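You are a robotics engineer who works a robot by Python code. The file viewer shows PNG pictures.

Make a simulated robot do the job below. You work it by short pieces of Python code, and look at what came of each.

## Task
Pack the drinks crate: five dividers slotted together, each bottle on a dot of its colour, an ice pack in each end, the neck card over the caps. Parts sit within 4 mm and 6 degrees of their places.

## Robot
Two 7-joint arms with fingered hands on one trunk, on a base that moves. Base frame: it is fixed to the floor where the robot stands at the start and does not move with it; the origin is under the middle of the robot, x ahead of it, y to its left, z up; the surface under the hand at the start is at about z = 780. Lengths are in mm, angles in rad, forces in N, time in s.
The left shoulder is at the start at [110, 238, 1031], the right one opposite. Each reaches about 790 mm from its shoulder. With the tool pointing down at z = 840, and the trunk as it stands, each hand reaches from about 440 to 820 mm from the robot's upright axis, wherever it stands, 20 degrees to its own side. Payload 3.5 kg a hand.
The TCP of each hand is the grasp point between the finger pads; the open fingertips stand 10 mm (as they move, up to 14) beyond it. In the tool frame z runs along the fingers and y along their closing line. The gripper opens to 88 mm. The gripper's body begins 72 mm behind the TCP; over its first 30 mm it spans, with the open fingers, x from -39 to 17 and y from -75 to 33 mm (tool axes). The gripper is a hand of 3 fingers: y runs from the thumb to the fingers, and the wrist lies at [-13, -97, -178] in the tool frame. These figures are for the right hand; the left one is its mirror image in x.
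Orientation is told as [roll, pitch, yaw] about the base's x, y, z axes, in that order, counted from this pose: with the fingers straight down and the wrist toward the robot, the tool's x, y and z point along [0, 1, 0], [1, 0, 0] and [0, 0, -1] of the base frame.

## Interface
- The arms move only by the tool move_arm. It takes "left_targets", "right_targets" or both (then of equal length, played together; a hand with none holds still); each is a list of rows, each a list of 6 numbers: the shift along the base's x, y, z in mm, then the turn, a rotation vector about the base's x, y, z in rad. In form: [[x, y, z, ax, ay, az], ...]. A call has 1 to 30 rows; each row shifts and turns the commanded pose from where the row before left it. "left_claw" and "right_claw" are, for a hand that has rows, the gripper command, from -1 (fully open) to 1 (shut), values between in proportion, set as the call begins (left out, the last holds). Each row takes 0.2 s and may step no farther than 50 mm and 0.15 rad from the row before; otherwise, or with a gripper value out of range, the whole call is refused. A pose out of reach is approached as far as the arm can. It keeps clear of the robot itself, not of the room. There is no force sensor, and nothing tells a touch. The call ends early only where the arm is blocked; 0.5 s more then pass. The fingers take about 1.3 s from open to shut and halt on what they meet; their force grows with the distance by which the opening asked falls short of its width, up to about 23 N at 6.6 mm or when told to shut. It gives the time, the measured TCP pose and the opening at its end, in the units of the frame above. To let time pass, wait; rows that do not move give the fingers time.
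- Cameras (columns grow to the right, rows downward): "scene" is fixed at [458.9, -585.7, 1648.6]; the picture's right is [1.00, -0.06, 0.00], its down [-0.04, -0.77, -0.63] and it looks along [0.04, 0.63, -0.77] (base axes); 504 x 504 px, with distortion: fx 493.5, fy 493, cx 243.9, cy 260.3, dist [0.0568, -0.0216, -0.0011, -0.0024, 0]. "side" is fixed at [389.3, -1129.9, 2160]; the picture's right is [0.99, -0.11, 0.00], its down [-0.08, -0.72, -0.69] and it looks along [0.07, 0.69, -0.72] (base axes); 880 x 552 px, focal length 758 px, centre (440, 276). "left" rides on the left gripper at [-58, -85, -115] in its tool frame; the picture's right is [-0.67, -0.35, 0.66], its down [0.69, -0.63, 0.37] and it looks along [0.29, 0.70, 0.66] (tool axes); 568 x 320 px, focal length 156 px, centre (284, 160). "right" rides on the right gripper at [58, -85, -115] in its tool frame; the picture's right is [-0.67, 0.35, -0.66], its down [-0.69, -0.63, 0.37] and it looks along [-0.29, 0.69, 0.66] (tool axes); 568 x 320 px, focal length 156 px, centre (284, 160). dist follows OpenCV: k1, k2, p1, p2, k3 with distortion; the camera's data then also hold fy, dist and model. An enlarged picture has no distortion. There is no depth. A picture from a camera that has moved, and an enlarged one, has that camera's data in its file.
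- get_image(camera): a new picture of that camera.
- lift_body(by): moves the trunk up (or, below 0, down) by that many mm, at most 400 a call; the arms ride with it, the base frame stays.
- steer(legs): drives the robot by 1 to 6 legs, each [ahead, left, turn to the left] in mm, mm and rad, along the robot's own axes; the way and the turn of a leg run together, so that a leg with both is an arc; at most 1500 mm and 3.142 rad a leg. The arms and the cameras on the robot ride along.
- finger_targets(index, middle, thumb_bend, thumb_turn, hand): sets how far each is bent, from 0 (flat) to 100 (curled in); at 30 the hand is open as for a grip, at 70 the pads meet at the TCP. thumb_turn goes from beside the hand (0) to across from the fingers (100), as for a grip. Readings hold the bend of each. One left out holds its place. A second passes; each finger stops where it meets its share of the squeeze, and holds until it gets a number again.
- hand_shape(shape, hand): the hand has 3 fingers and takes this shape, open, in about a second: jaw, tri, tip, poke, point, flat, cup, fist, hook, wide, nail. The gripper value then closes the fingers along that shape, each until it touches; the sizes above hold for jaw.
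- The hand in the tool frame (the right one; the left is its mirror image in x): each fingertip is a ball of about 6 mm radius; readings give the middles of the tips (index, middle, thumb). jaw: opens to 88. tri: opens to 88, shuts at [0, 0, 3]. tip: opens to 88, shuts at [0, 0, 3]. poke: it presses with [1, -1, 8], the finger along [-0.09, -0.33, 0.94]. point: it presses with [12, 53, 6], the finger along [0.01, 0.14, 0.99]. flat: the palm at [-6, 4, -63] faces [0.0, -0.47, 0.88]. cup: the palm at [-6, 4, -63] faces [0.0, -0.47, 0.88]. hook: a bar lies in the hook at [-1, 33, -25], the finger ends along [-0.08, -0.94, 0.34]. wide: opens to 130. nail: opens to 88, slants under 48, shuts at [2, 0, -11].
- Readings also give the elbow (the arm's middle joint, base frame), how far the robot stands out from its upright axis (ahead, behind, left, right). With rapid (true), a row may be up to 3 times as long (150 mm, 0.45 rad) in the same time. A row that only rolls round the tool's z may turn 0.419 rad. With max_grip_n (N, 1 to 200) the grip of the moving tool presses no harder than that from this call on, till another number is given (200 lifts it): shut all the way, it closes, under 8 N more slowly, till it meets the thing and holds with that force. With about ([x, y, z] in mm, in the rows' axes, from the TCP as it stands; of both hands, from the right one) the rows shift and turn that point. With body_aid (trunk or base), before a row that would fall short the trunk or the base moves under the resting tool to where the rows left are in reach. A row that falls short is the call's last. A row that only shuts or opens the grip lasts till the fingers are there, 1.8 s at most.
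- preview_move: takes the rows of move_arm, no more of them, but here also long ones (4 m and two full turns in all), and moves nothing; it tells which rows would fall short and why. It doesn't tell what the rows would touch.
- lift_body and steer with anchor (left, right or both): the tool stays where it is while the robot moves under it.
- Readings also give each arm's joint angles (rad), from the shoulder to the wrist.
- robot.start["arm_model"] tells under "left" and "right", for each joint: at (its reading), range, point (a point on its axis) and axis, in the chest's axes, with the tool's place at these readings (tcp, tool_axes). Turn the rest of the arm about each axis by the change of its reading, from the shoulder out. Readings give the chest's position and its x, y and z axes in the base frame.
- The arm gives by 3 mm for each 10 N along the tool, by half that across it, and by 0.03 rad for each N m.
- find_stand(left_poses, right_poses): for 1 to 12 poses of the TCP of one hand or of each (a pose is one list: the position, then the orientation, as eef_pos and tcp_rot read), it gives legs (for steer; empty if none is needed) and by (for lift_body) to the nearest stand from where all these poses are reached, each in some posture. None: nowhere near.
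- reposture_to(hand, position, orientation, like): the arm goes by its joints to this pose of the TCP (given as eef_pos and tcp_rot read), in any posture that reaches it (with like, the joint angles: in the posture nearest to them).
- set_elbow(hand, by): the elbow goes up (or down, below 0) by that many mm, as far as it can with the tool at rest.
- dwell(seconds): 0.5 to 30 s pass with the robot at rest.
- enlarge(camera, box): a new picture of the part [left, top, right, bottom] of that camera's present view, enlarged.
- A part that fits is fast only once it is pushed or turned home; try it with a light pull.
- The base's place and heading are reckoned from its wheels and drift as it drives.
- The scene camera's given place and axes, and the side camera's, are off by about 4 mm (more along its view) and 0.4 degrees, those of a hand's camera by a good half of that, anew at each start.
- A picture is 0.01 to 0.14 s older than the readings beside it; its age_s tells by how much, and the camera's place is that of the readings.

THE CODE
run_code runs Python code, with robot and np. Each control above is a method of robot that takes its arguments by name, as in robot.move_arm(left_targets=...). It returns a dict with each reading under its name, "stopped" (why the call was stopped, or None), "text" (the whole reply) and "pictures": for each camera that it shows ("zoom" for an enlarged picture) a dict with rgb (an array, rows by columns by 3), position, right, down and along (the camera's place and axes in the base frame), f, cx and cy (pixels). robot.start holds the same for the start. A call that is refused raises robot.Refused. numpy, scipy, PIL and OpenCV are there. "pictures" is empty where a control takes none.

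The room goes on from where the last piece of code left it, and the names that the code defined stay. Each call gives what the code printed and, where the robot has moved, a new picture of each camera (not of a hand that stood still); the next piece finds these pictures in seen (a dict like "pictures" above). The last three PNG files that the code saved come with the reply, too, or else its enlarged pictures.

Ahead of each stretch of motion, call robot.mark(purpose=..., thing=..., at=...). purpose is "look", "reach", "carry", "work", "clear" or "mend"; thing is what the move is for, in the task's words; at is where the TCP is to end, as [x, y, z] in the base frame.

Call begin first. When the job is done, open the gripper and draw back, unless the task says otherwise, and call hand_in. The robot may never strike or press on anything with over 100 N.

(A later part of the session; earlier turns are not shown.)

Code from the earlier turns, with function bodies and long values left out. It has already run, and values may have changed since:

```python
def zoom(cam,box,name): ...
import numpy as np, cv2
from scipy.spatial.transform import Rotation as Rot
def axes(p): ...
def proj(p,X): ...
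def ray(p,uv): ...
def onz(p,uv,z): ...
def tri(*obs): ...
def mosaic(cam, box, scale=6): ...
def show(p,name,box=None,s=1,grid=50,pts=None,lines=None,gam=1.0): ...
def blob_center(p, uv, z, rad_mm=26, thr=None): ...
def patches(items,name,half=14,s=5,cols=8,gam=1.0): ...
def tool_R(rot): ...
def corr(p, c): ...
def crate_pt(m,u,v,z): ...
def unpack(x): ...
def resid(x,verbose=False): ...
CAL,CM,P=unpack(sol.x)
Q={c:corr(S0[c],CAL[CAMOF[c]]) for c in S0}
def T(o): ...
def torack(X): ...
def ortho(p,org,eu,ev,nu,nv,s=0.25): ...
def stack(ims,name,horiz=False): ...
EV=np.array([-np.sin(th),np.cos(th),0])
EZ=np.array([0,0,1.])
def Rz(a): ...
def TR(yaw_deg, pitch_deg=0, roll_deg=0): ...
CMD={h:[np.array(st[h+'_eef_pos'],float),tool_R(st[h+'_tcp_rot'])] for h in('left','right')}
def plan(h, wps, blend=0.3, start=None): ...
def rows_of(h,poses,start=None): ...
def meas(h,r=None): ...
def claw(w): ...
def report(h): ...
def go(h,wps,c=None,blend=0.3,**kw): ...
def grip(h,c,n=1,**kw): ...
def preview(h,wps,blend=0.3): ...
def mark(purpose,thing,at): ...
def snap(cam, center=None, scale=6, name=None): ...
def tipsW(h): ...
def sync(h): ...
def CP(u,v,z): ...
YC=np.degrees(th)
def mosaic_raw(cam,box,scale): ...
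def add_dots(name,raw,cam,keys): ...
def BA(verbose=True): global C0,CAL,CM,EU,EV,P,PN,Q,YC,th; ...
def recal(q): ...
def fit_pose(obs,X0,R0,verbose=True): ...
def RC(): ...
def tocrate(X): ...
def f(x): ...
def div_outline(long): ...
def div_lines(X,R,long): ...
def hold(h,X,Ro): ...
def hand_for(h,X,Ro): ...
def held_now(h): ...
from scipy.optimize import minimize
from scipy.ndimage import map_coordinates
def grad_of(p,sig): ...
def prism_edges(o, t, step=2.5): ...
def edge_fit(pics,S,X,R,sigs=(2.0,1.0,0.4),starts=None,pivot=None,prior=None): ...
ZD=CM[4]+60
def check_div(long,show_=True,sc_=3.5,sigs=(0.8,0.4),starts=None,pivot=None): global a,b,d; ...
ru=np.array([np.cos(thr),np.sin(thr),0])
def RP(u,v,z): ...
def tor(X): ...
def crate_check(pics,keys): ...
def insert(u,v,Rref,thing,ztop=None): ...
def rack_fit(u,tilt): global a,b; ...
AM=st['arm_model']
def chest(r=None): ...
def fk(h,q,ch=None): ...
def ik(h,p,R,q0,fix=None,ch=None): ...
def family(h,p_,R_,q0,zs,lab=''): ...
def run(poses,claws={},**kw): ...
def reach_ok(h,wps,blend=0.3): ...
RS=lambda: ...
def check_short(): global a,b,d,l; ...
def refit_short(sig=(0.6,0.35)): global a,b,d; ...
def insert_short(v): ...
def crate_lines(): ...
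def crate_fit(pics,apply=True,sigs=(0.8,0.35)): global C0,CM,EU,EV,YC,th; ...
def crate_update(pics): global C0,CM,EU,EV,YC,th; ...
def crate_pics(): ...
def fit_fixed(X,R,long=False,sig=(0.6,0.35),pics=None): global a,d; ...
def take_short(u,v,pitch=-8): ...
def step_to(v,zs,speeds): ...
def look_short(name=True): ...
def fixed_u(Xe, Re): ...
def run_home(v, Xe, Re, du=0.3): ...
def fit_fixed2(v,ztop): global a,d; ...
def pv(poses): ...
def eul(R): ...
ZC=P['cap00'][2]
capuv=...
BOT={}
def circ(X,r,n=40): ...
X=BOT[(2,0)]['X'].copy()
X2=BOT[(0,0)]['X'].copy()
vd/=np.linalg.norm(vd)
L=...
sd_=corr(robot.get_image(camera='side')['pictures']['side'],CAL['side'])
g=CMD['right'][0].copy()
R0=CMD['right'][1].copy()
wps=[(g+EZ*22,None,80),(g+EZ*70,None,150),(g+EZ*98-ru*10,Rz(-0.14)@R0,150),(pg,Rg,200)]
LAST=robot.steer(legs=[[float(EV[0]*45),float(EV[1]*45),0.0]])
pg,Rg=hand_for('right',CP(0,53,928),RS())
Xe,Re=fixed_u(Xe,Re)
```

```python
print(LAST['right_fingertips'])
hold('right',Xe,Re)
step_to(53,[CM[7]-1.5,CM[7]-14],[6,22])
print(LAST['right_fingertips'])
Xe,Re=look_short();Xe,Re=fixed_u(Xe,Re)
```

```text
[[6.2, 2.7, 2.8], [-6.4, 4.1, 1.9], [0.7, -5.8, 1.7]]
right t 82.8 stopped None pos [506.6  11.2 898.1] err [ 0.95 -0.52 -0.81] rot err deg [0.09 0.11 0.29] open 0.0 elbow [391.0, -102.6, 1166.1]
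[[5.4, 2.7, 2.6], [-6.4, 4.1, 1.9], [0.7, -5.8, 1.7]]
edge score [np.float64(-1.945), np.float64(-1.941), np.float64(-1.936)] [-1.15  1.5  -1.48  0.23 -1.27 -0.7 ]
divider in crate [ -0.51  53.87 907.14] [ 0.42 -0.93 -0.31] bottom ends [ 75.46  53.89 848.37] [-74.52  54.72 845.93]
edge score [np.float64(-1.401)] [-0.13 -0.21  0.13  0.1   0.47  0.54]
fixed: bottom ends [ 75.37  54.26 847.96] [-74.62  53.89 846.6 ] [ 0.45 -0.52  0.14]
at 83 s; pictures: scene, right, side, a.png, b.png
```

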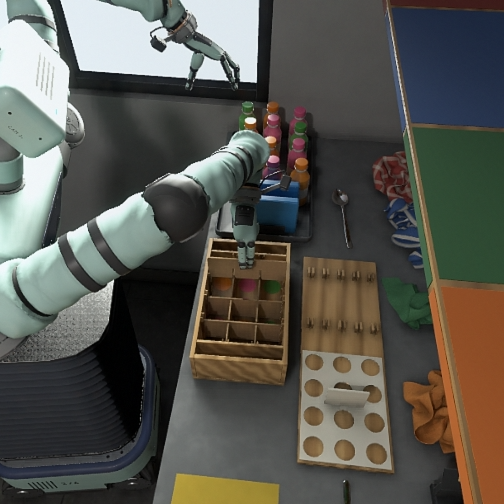

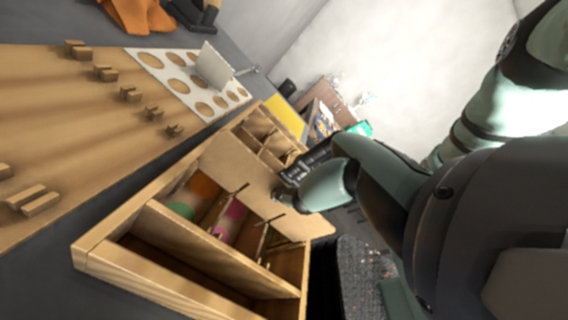

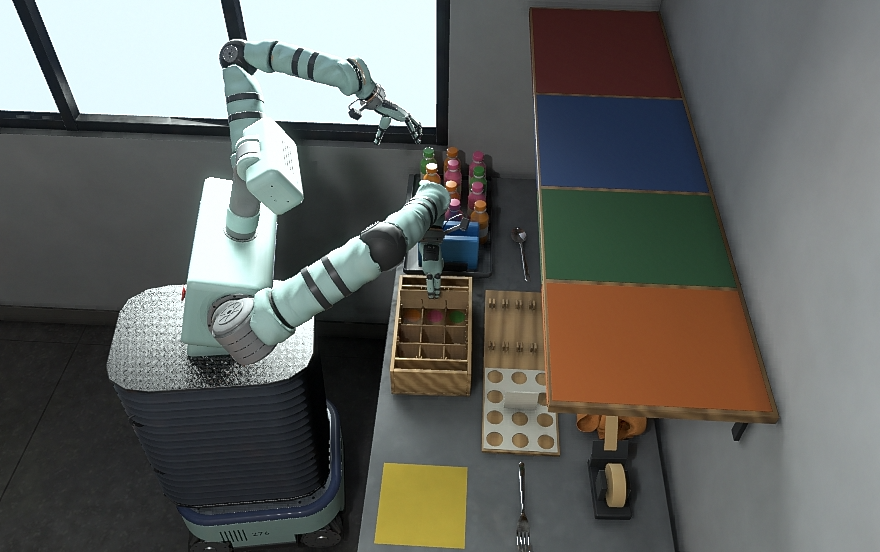

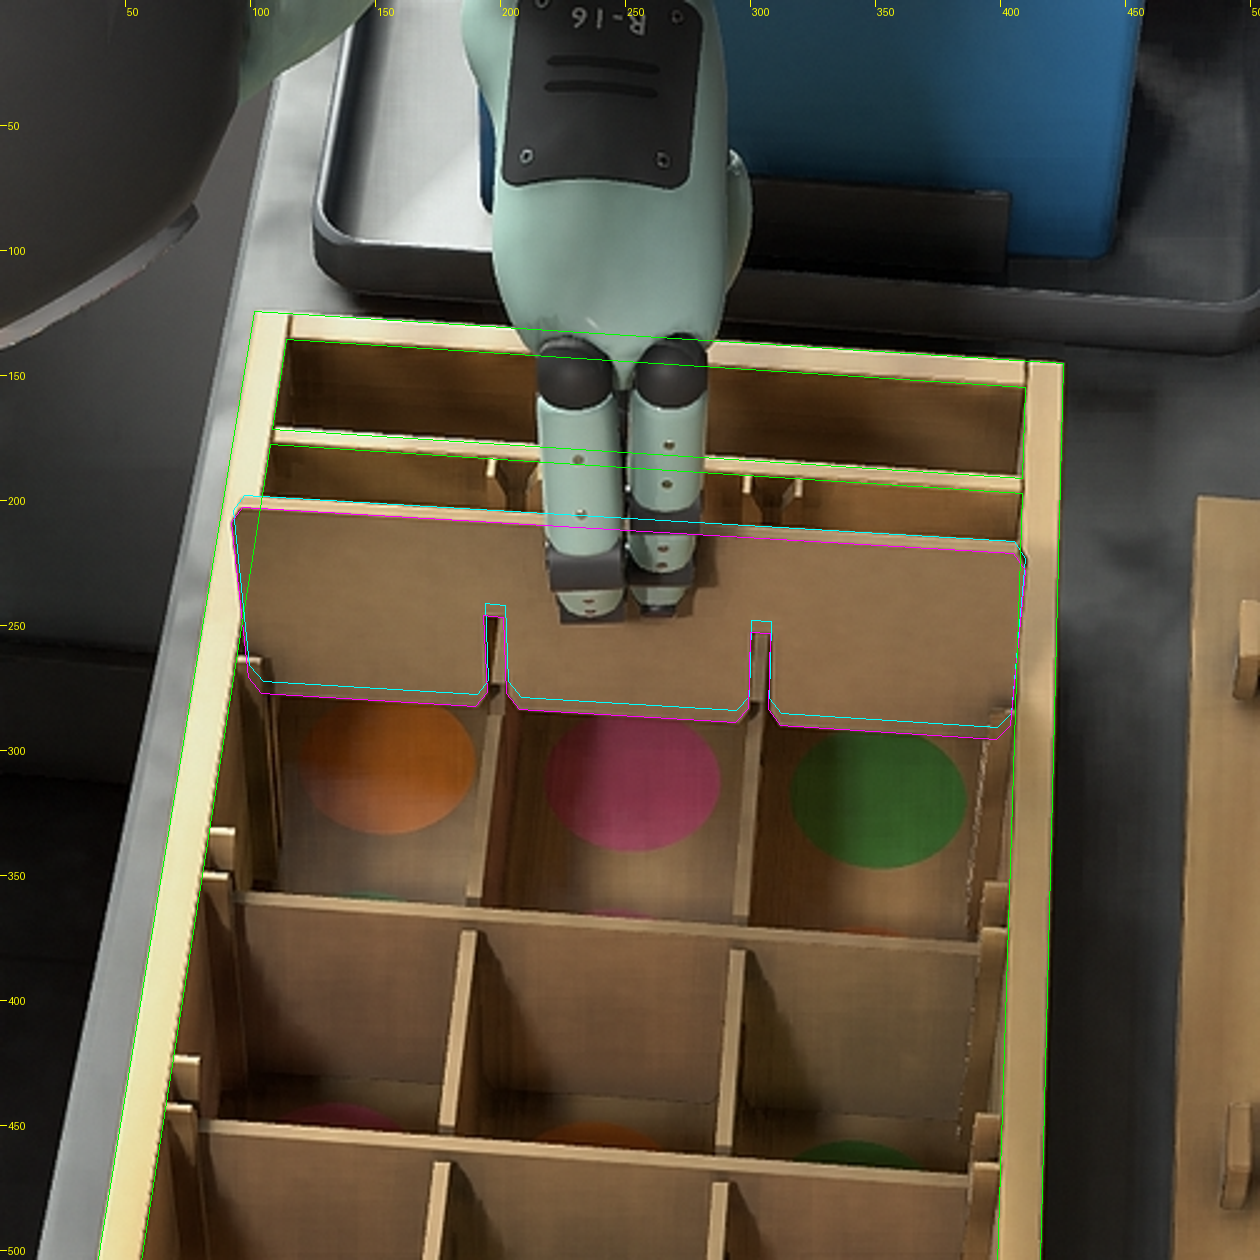

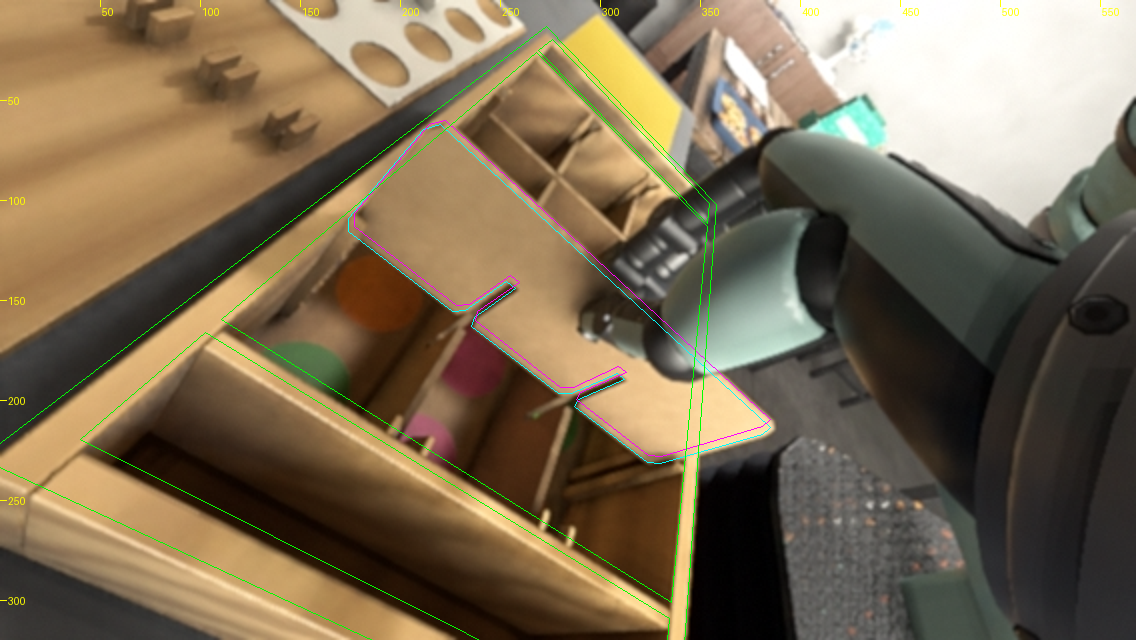

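```python
Xe,Re=run_home(53,Xe,Re,du=0.0)
```

```text
right t 84.6 stopped None pos [504.7  11.9 862.6] err [-1.98  0.71  1.53] rot err deg [-0.11 -0.05  0.03] open 0.0 elbow [399.3, -100.5, 1140.0]
edge score [np.float64(-1.348), np.float64(-1.348), np.float64(-1.347)] [ 1.17 -0.04  1.1  -0.03 -0.2  -0.03]
in the guides [  1.16  53.13 872.1 ] [-0.   -0.18 -0.03]
right t 85.8 stopped None pos [505.8  11.1 839.4] err [-0.88 -0.09  2.66] rot err deg [-0.11 -0.05  0.15] open 0.0 elbow [405.1, -99.4, 1124.5]
[[5.4, 2.7, 2.6], [-6.4, 4.1, 1.9], [0.7, -5.8, 1.7]]
edge score [np.float64(-1.466), np.float64(-1.466), np.float64(-1.466)] [ 0.29  0.02 -0.75 -0.    0.11 -0.02]
in the guides [  0.29  53.06 848.02] [-0.01  0.09 -0.01]
at 86 s; pictures: scene, right, side, a.png
```

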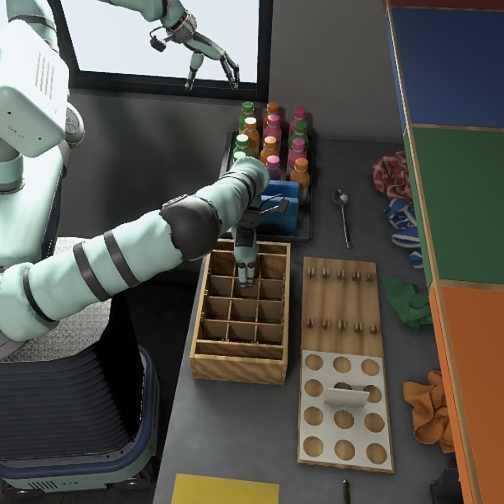

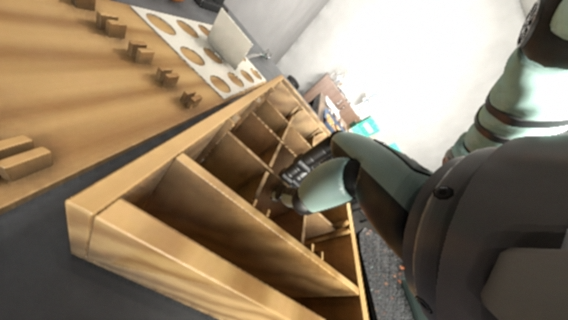

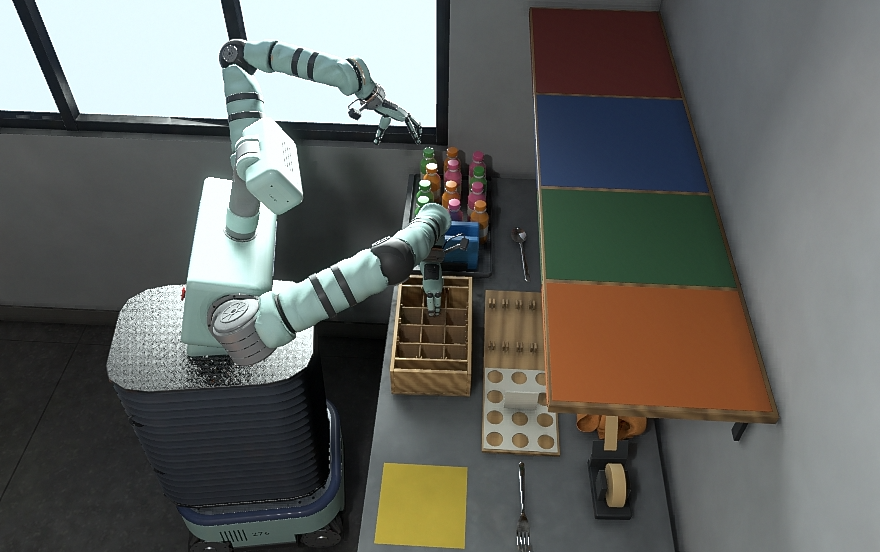

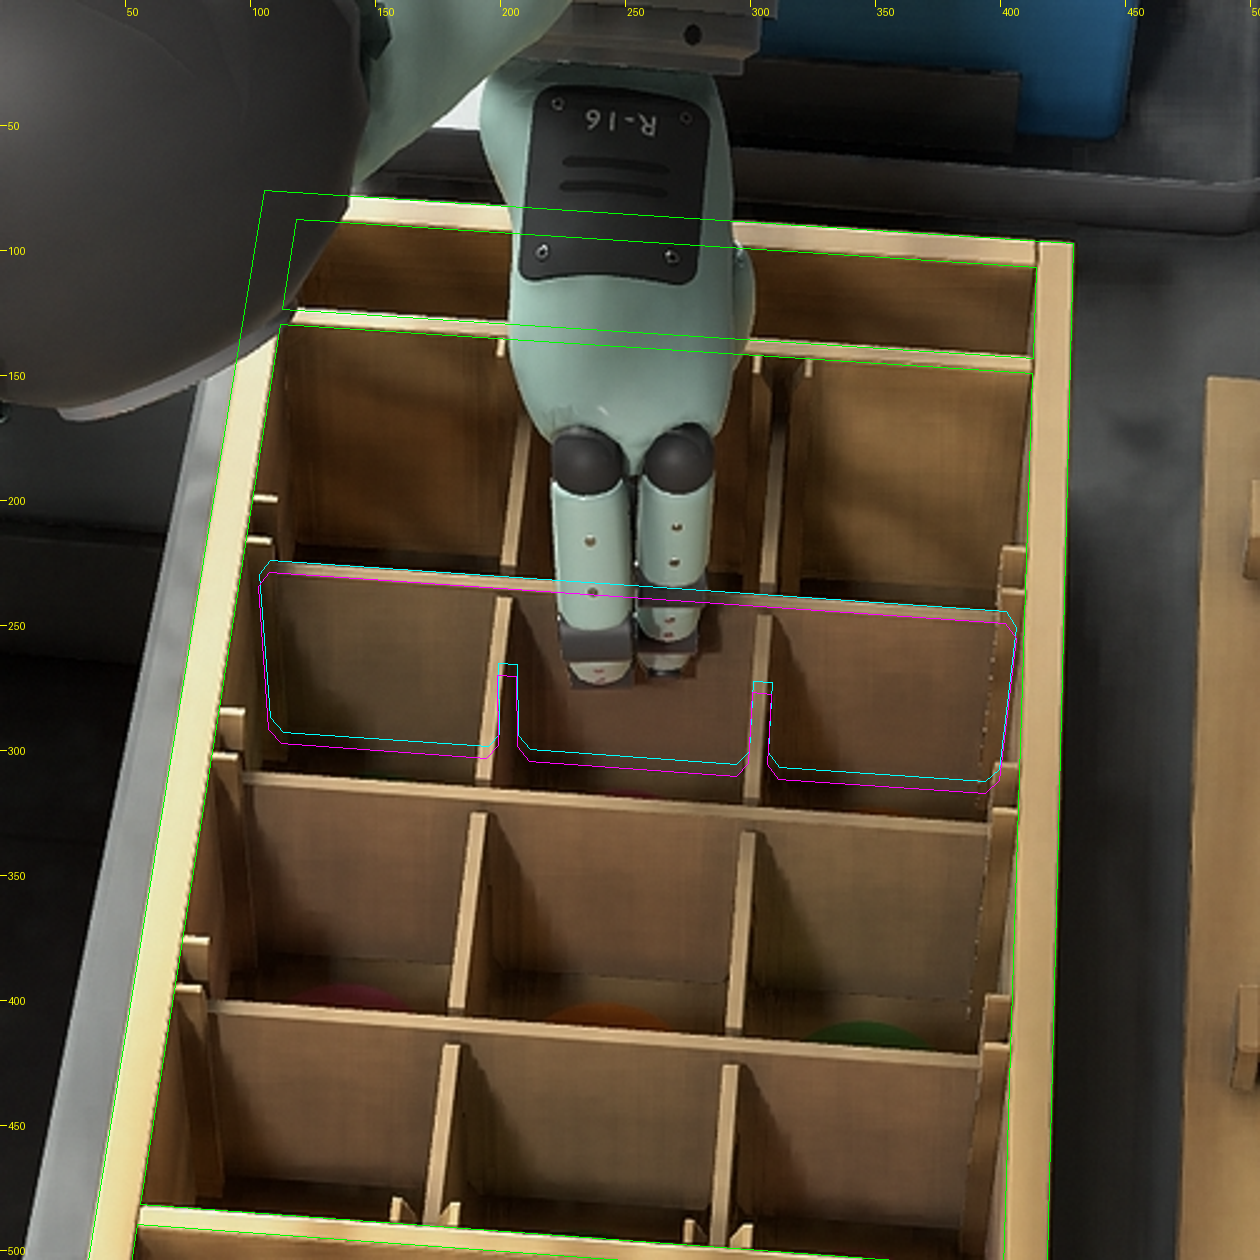

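```python
def wall_gap(X): return (550.2-0.1633*(X[0]-730.3)-X[1])*0.987
def sim_path(h,poses,q):
    out=[]
    for p_,R_ in poses:
        q,e=ik(h,p_,R_,q);pts=fk(h,q)[2];out.append((q,pts,e))
    return out
ql=LAST['left_joint angles'];rgl=np.array(AM['left']['range'])
print(ql,fk('left',ql)[0],fk('left',ql)[2][3],LAST['left_elbow'])
for k,yaw in[((0,0),-53),((2,0),-53),((2,1),-53),((0,1),-53),((0,0),-20),((0,2),-10),((2,2),-10),((0,3),5),((1,3),5),((2,3),0)]:
    X=BOT[k]['X'].copy();X[2]=901
    ps=plan('left',[(X+EZ*140,TR(yaw),100),(X,None,100)],0)
    o=sim_path('left',ps,ql)
    for i in(len(ps)-8,-1):
        q,pts,e=o[i];print(k,yaw,q,'elbow',pts[3],'gap e %.0f w %.0f'%(wall_gap(pts[3]),wall_gap(pts[5])),'marg %.2f'%np.min(np.minimum(q-rgl[:,0],rgl[:,1]-q)),round(e,1))
for c in[(-53,-79.5),(53,-79.5),(-53,79.5)]:
    X=CP(c[0],c[1],906)
    ps=plan('left',[(X+EZ*140,TR(-53),100),(X,None,100)],0)
    o=sim_path('left',ps,ql)
    for i in(len(ps)-8,-1):
        q,pts,e=o[i];print(c,q,'elbow',pts[3],'marg %.2f'%np.min(np.minimum(q-rgl[:,0],rgl[:,1]-q)),round(e,1))
```

```text
[0.916, 2.342, -0.291, 2.152, 2.323, -1.148, 0.913] [ 447.71  385.55 1052.79] [  87.96  514.45 1219.03] [88.4, 514.9, 1216.6]
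(0, 0) -53 [-0.04  2.27  0.5   1.72  2.9  -1.15 -0.31] elbow [ 189.31  507.94 1209.14] gap e 129 w 180 marg -0.04 0.0
(0, 0) -53 [-0.36  2.25  0.48  1.9   2.71 -0.7  -0.56] elbow [ 213.35  516.23 1182.85] gap e 117 w 180 marg 0.15 0.0
(2, 0) -53 [-0.71  2.71  0.92  0.92  3.18 -1.35 -0.47] elbow [ 316.5   409.49 1189.09] gap e 206 w 187 marg -0.32 0.0
(2, 0) -53 [-0.92  2.67  0.92  1.15  3.06 -0.93 -0.71] elbow [ 326.98  430.98 1149.36] gap e 183 w 187 marg -0.19 0.0
(2, 1) -53 [-0.8   2.7   0.9   0.68  3.33 -1.56 -0.57] elbow [ 322.83  418.35 1171.38] gap e 196 w 115 marg -0.47 0.0
(2, 1) -53 [-0.98  2.63  0.88  0.98  3.22 -1.11 -0.85] elbow [ 322.82  446.25 1136.33] gap e 168 w 114 marg -0.35 0.0
(0, 1) -53 [ 1.18  1.59 -0.31  1.66  2.57 -1.8   0.16] elbow [ 235.64  559.75 1073.58] gap e 70 w 115 marg 0.29 0.0
(0, 1) -53 [ 0.69  1.53 -0.16  1.82  2.29 -1.42 -0.09] elbow [ 206.39  573.34 1019.34] gap e 62 w 115 marg 0.57 0.0
(0, 0) -20 [ 0.23  2.33  0.29  1.93  2.43 -0.97  0.51] elbow [ 163.5   499.31 1228.97] gap e 142 w 226 marg 0.24 0.0
(0, 0) -20 [-0.08  2.39  0.2   2.12  1.88 -0.44  0.67] elbow [ 202.49  489.11 1223.25] gap e 145 w 226 marg 0.18 0.0
(0, 2) -10 [ 0.2   2.19  0.2   1.63  2.44 -1.11  0.36] elbow [ 166.16  528.07 1193.44] gap e 113 w 107 marg 0.38 0.0
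(0, 2) -10 [-0.09  2.14  0.16  1.81  2.1  -0.66  0.36] elbow [ 181.56  539.01 1168.42] gap e 99 w 107 marg 0.43 0.0
(2, 2) -10 [-0.59  2.59  0.66  0.97  2.84 -1.08  0.06] elbow [ 286.2   442.46 1199.89] gap e 178 w 110 marg -0.02 0.0
(2, 2) -10 [-0.79  2.56  0.63  1.2   2.69 -0.64 -0.05] elbow [ 298.22  458.93 1165.4 ] gap e 160 w 110 marg 0.01 0.0
(0, 3) 5 [ 0.32  2.11  0.07  1.56  2.28 -1.2   0.58] elbow [ 158.57  542.16 1174.84] gap e 100 w 64 marg 0.46 0.0
(0, 3) 5 [ 0.38  1.94 -0.21  1.76  1.88 -0.9   0.67] elbow [ 161.34  566.09 1123.49] gap e 76 w 64 marg 0.62 0.0
(1, 3) 5 [-0.27  2.37  0.39  1.23  2.57 -1.02  0.32] elbow [ 222.44  492.17 1207.52] gap e 139 w 58 marg 0.19 0.0
(1, 3) 5 [-0.51  2.35  0.35  1.42  2.38 -0.58  0.28] elbow [ 239.81  502.16 1179.97] gap e 126 w 58 marg 0.21 0.0
(2, 3) 0 [-0.69  2.6   0.64  0.77  2.87 -1.13  0.1 ] elbow [ 297.65  444.56 1183.34] gap e 174 w 64 marg -0.03 0.0
(2, 3) 0 [-0.86  2.55  0.61  1.04  2.74 -0.69 -0.  ] elbow [ 301.81  463.7  1152.44] gap e 154 w 64 marg 0.01 0.0
(-53, -79.5) [-0.24  3.26  1.15  1.5   2.69 -0.79  0.56] elbow [ 260.19  227.83 1273.02] marg -0.70 0.0
(-53, -79.5) [-0.28  3.45  0.93  1.71  2.45 -0.28  0.61] elbow [ 267.79  177.1  1249.66] marg -0.89 0.0
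(53, -79.5) [-0.52  3.44  1.19  0.94  2.8  -1.04  0.33] elbow [ 313.88  185.59 1209.13] marg -0.87 0.0
(53, -79.5) [-0.63  3.48  1.04  1.2   2.59 -0.59  0.32] elbow [ 333.59  180.75 1178.25] marg -0.92 0.0
(-53, 79.5) [-0.19  2.82  0.97  1.85  2.68 -0.75  0.32] elbow [ 243.07  360.3  1279.38] marg -0.26 0.0
(-53, 79.5) [-0.27  3.04  0.73  2.06  2.35 -0.16  0.32] elbow [ 272.67  302.93 1270.72] marg -0.47 0.0
at 86 s; pictures: none, as the robot has not moved
```

```python
p0=CMD['right'][0].copy()
park=np.array([450,-400,940.])
wps=[(p0+EZ*60,None,130),(p0+EZ*85-EV*60,None,200),(park,TR(YC-90,-8),240)]
assert reach_ok('right',wps)
mark('clear','short divider',park+[0,-65,0])
grip('right',claw(11))
go('right',wps)
mark('reach','bottles',[450,320,1049])
LAST=robot.steer(legs=[[0,-65,0.0]]);print(LAST['text'])
sync('right');sync('left')
cp_=crate_pics();crate_update(cp_)
L=div_lines(CP(26.5,0,ZD),RC(),True)[:1]+div_lines(CP(-26.5,0,ZD),RC(),True)[:1]
top=[[CP(u+s,-101.7,ZD),CP(u+s,101.7,ZD)] for u in(-26.5,26.5) for s in(-1.5,1.5)]+[[CP(-75,v+s,ZD),CP(75,v+s,ZD)] for v in(-53,0,53) for s in(-1.5,1.5)]
show(cp_[0],'a',s=2.5,lines=top+crate_lines())
```

```text
right t 87.1 stopped None pos [504.9  11.3 837.5] err [-1.78  0.11  0.76] rot err deg [-0.11 -0.05  0.03] open 13.7 elbow [406.1, -98.3, 1121.3]
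right t 90.8 stopped None pos [ 446.2 -399.8  939.1] err [-3.8  0.2 -0.9] rot err deg [ 0.18  0.2  -0.28] open 11.2 elbow [221.3, -440.8, 1186.2]
time: 92.2
left_eef_pos: [451.6, 317.2, 1050.2]
left_tcp_rot: [0.003, 0.002, 0.0]
left_opening: 87.4
left_shape: jaw
left_bend: [30.0, 30.0, 30.0, 97.0]
left_fingertips: [[-4.6, 48.8, 2.3], [8.3, 50.4, 3.2], [-0.5, -50.3, 0.4]]
left_joint angles: [0.911, 2.339, -0.291, 2.152, 2.318, -1.145, 0.913]
left_elbow: [84.6, 448.6, 1217.9]
right_eef_pos: [446.4, -466.3, 937.6]
right_tcp_rot: [-0.001, -0.132, -1.716]
right_opening: 11.2
right_shape: jaw
right_bend: [66.0, 65.0, 65.0, 100.0]
right_fingertips: [[5.2, 11.0, 3.7], [-8.9, 12.2, 2.4], [-0.8, -12.3, 4.0]]
right_joint angles: [2.646, 1.634, -2.386, 2.093, -2.621, 2.384, -1.6]
right_elbow: [223.3, -504.7, 1182.5]
trunk travel left (down, up): [-121.0, 334.0]
robot x, y, heading: [7.8, -22.2, -0.002]
stands out: [535.0, 238.0, 543.0, 565.0]
chest position: [67.4, -22.3, 1033.3]
chest axes: [[0.9567, 0.0017, -0.2912], [-0.001, 1.0, 0.0025], [0.2912, -0.0021, 0.9567]]
crate shift [-0.08  0.22] -0.022046923561255073
crate now [497.13 -39.56] -8.139614423696097
at 92 s; pictures: scene, right, left, side, a.png
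```

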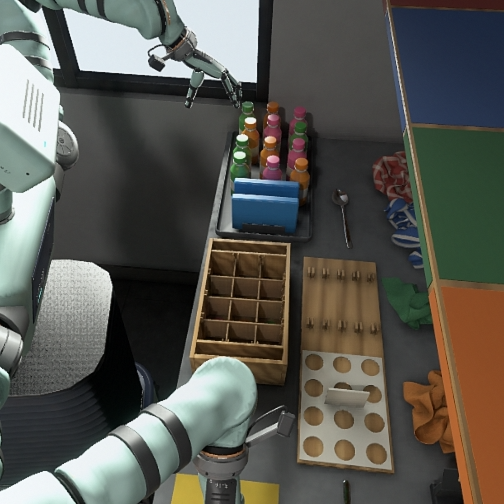

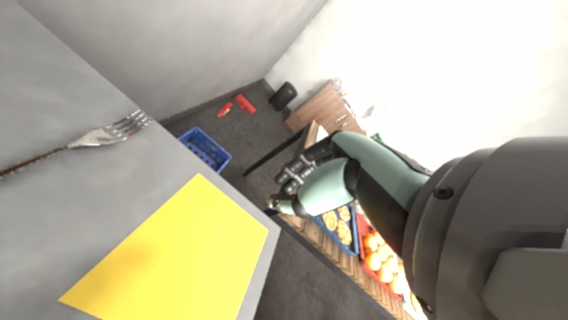

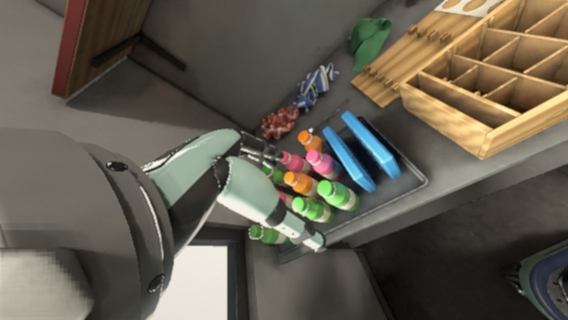

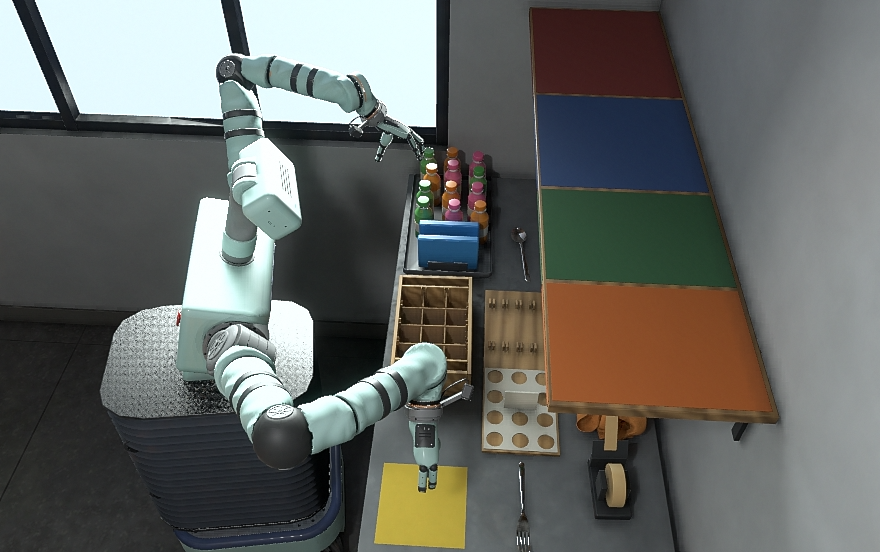

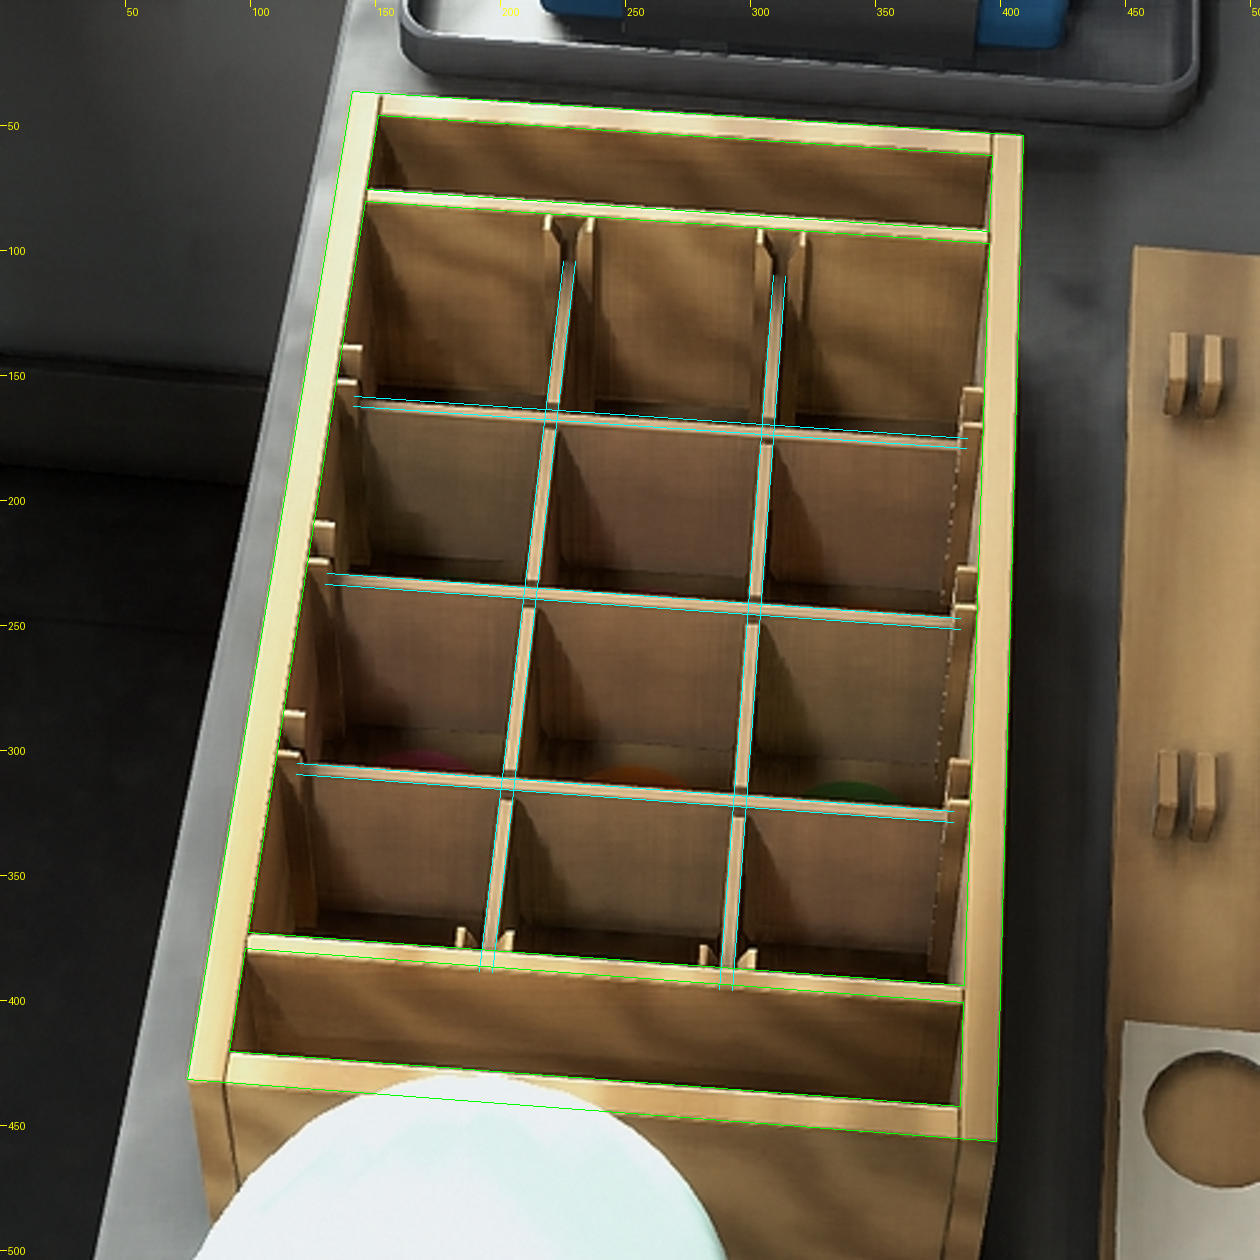

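```python
DOT={(0,0):'o',(1,0):'g',(2,0):'p',(0,1):'p',(1,1):'o',(2,1):'g',(0,2):'g',(1,2):'p',(2,2):'o',(0,3):'o',(1,3):'p',(2,3):'g'}
def cell(k,z): return CP((k[0]-1)*53,(k[1]-1.5)*53,z)
def pvl(poses): return robot.preview_move(left_targets=rows_of('left',poses))['text'].split('\n')[0]
def at(X,z): X=np.array(X,float);X[2]=z;return X
for yp in(-53,-20):
  for b_,c_ in[((0,0),(1,0)),((2,0),(0,0)),((1,0),(2,0))]:
    X=BOT[b_]['X']
    print(yp,b_,c_,pvl([(at(X,935),TR(yp)),(at(X,901),TR(yp)),(at(X,1040),TR(yp)),(cell(c_,1020),TR(-53)),(cell(c_,905),TR(-53)),(cell(c_,960),TR(-53))]))
show(Q['MS'],'a',box=[290,500,740,900],s=2.5,gam=0.7)
show(Q['ML'],'b',box=[380,390,740,750],s=3,gam=0.8)
show(Q['MR'],'c',box=[0,0,660,420],s=1.8,gam=0.8)
```

```text
-53 (0, 0) (1, 0) every row is in reach
-53 (2, 0) (0, 0) every row is in reach
-53 (1, 0) (2, 0) every row is in reach
-20 (0, 0) (1, 0) every row is in reach
-20 (2, 0) (0, 0) every row is in reach
-20 (1, 0) (2, 0) every row is in reach
at 92 s; pictures: scene, side, a.png, b.png, c.png
```

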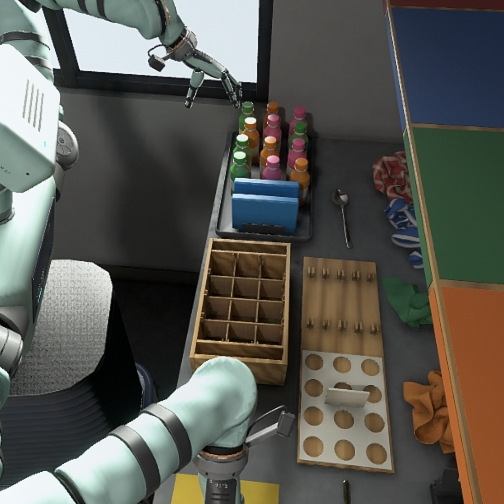

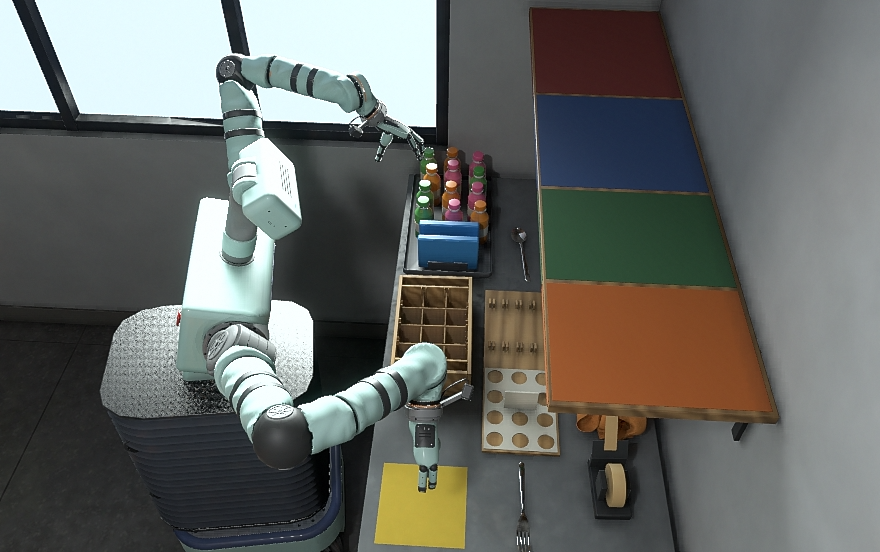

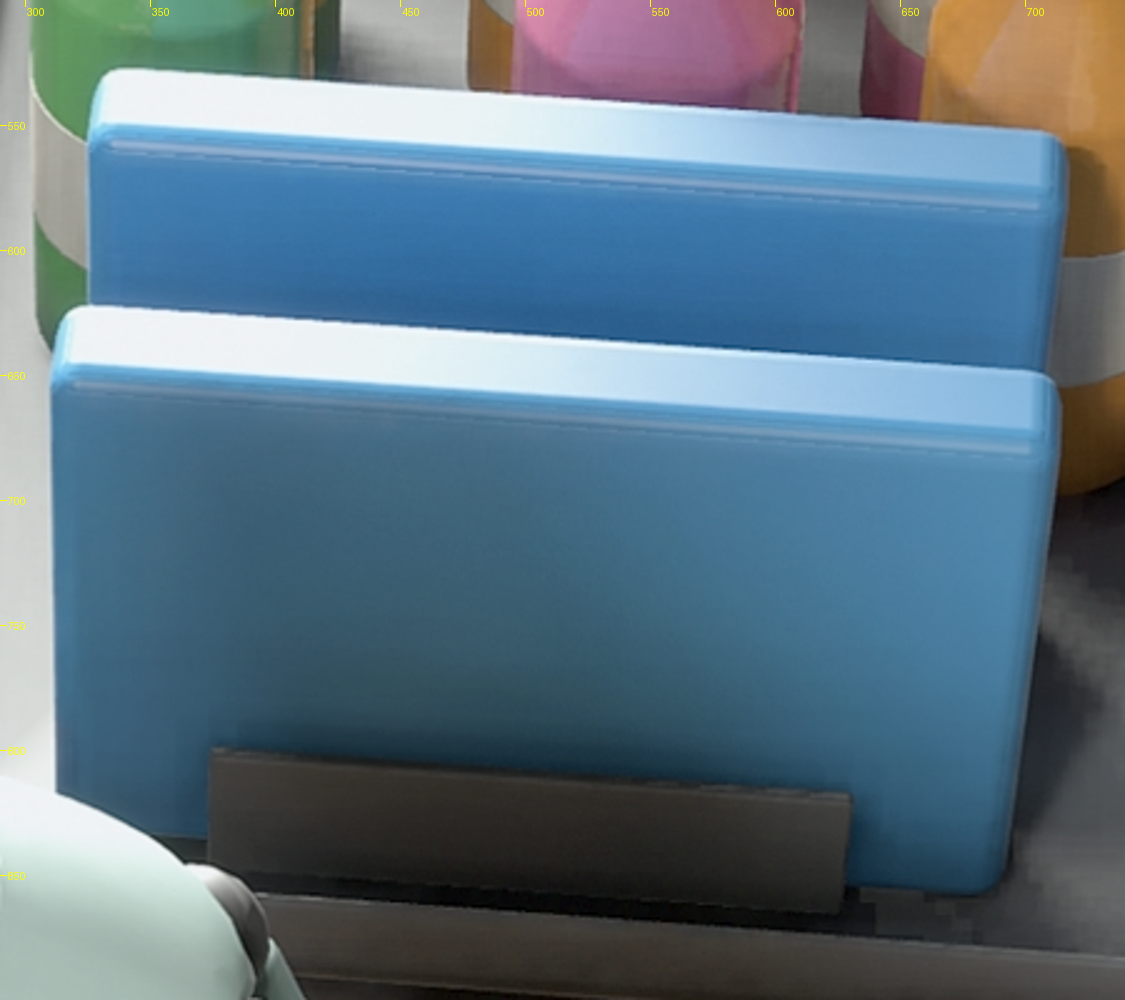

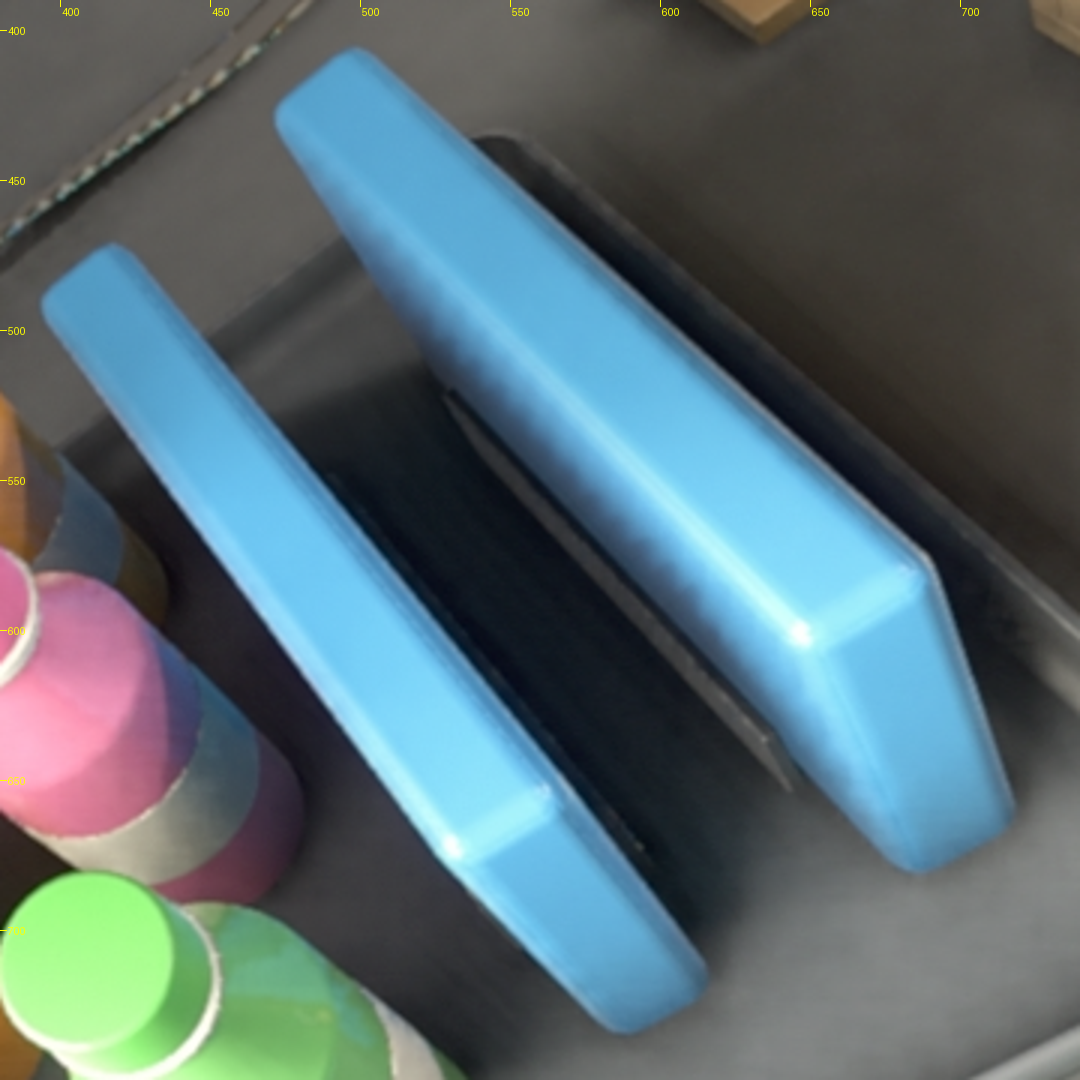

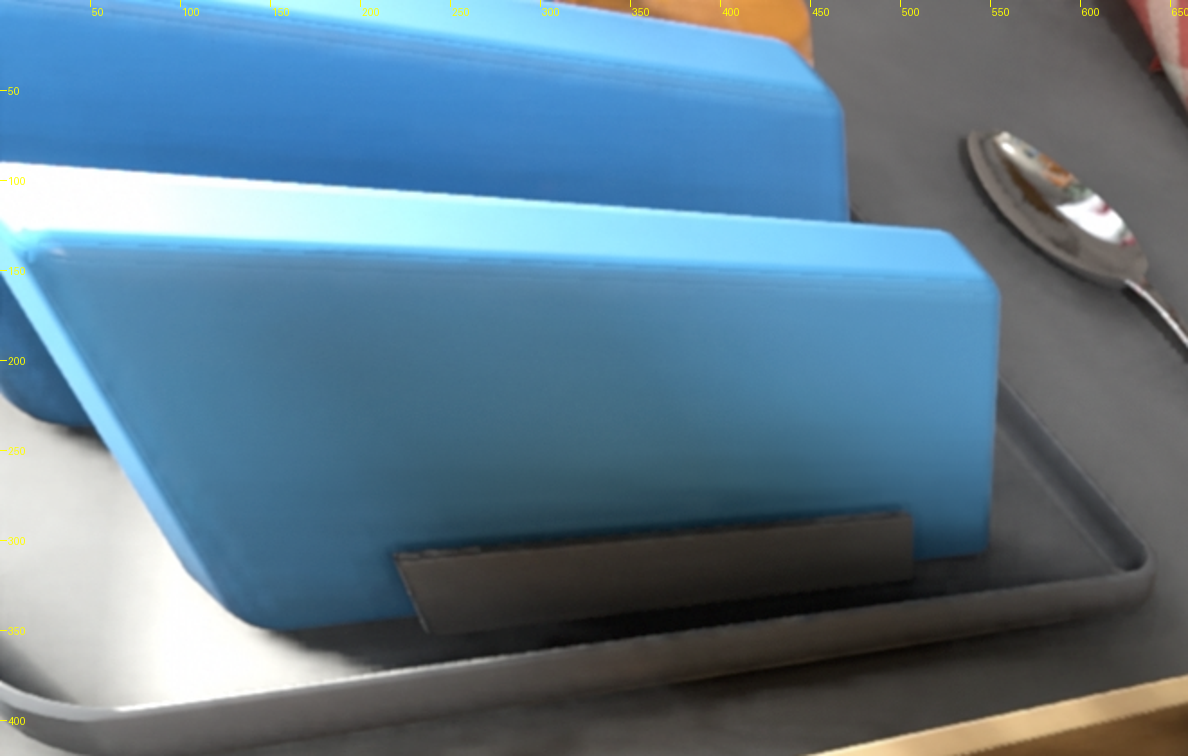

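```python
def edge_opt(pics,fn,x0,steps,sigs=(1.0,0.4),starts=None,prior=None,ref=None,sat=0.06,maxfev=900,quiet=False):
    x0=np.array(x0,float);steps=np.array(steps,float);n=len(x0)
    def mk(sig):
        G=[]
        for p in pics:
            sp=max(0.7,sig*p['f']/np.linalg.norm(ref-p['position']));G.append(grad_of(p,sp)+(sp,))
        def cost(y):
            c=0
            for p,(gx,gy,sp) in zip(pics,G):
                W,Tn=fn(x0+y*steps,p['position'])
                uv=proj(p,W);tv=proj(p,W+Tn)-uv;tv/=np.linalg.norm(tv,axis=1,keepdims=True)+1e-9;m=uv-0.5
                ax=np.stack([map_coordinates(gx[...,i],[m[:,1],m[:,0]],order=1) for i in range(3)],1)
                ay=np.stack([map_coordinates(gy[...,i],[m[:,1],m[:,0]],order=1) for i in range(3)],1)
                gn=np.linalg.norm(ax*tv[:,1:]-ay*tv[:,:1],axis=1)*sp;gt=np.linalg.norm(ax*tv[:,:1]+ay*tv[:,1:],axis=1)*sp
                c-=np.mean(np.tanh(np.maximum(gn-gt,0)/sat))
            return c+(0 if prior is None else 0.002*np.sum((y/np.array(prior))**2))
        return cost
    ys=[np.zeros(n)] if starts is None else [np.array(s,float) for s in starts]
    for k,sig in enumerate(sigs):
        c=mk(sig)
        if len(ys)>4:ys=sorted(ys,key=c)[:4]
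        rs=[minimize(c,y,method='Nelder-Mead',options=dict(initial_simplex=np.vstack([y,y+np.eye(n)*max(sig,0.5)]),xatol=0.03,fatol=1e-4,maxfev=maxfev,adaptive=n>6)) for y in ys]
        rs.sort(key=lambda r:r.fun);ys=[r.x for r in rs[:2]]
    if not quiet:print('score',[round(float(r.fun),3) for r in rs],ys[0])
    return x0+ys[0]*steps,rs[0].fun
def rbox_sil(X,R,dims,r,cam,step=3):
    # X: middle of the top; dims: length (x), thickness (y), height
    h=np.array(dims)/2-r;Cn=X-R[:,2]*dims[2]/2;c=R.T@(cam-Cn);W=[];Tn=[]
    for ax in range(3):
        i,j=[k for k in range(3) if k!=ax]
        for si in(-1,1):
            for sj in(-1,1):
                e=np.zeros(3);e[i]=si*h[i];e[j]=sj*h[j];v=c-e;dd=np.hypot(v[i],v[j]);a0=np.arctan2(v[j],v[i]);da=np.arccos(min(1,r/dd))
                for aa in(a0+da,a0-da):
                    if np.cos(aa)*si>=0 and np.sin(aa)*sj>=0:
                        n=max(2,int(2*h[ax]/step));q=np.tile(e,(n,1));q[:,ax]=np.linspace(-h[ax],h[ax],n);q[:,i]+=r*np.cos(aa);q[:,j]+=r*np.sin(aa)
                        W.append(q);Tn.append(np.tile(np.eye(3)[ax],(n,1)))
    return Cn+np.vstack(W)@R.T,np.vstack(Tn)@R.T
def dots_on(p,name,Ws,**kw):
    L=[]
    for W,Tn in Ws: L+=[np.array([w-t*0.7,w+t*0.7]) for w,t in zip(W,Tn)]
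    show(p,name,lines=[(x,(255,0,0)) for x in L]+kw.pop('lines',[]),**kw)
i1a=tri((Q['MS'],(318,637)),(Q['ML'],(668,590)))[0];i1b=tri((Q['MS'],(705,661)),(Q['ML'],(487,420)))[0]
i2a=tri((Q['MS'],(333,540)),(Q['ML'],(548,661)))[0];i2b=tri((Q['MS'],(709,565)),(Q['ML'],(408,484)))[0]
print(i1a,i1b,i2a,i2b)
ICE={}
def icefn(x,cam): return rbox_sil(x[:3],Rz(x[3])@Rot.from_rotvec([x[7],0,0]).as_matrix(),x[4:7],x[8],cam)
for k,(A,B) in enumerate([(i1a,i1b),(i2a,i2b)]):
    m=(A+B)/2
    x,_=edge_opt([Q[c] for c in('MS','MD','ML','MR')],icefn,[m[0],m[1],m[2],np.radians(-9.2),np.linalg.norm(A-B)+6,20,m[2]-784,0,4],[1,1,1,.01,1,1,1,.01,.5],sigs=(1.5,0.8,0.4),ref=m,maxfev=1500,sat=0.1)
    ICE[k]=x;print(x,np.degrees(x[[3,7]]))
for c,nm,box,s in[('MS','a',[290,500,740,900],2.2),('ML','b',[380,390,740,750],2.5)]:
    dots_on(Q[c],nm,[icefn(ICE[k],Q[c]['position']) for k in ICE],box=box,s=s,gam=0.7)
```

```text
[487.3  216.45 883.5 ] [628.63 195.62 883.13] [495.69 268.42 884.72] [637.05 247.79 882.82]
score [-2.305] [ 0.58 -0.3   1.38  0.37  1.19  0.25  0.56 -0.22  3.25]
[558.55 205.74 884.69  -0.16 150.04  20.25  99.87  -0.     5.62] [-8.99 -0.13]
score [-1.785] [ 0.48  0.38  0.35  0.52  1.04  0.74 -0.25  0.34  3.73]
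[566.85 258.48 884.12  -0.16 149.91  20.74  99.51   0.     5.87] [-8.9   0.19]
at 92 s; pictures: a.png, b.png
```

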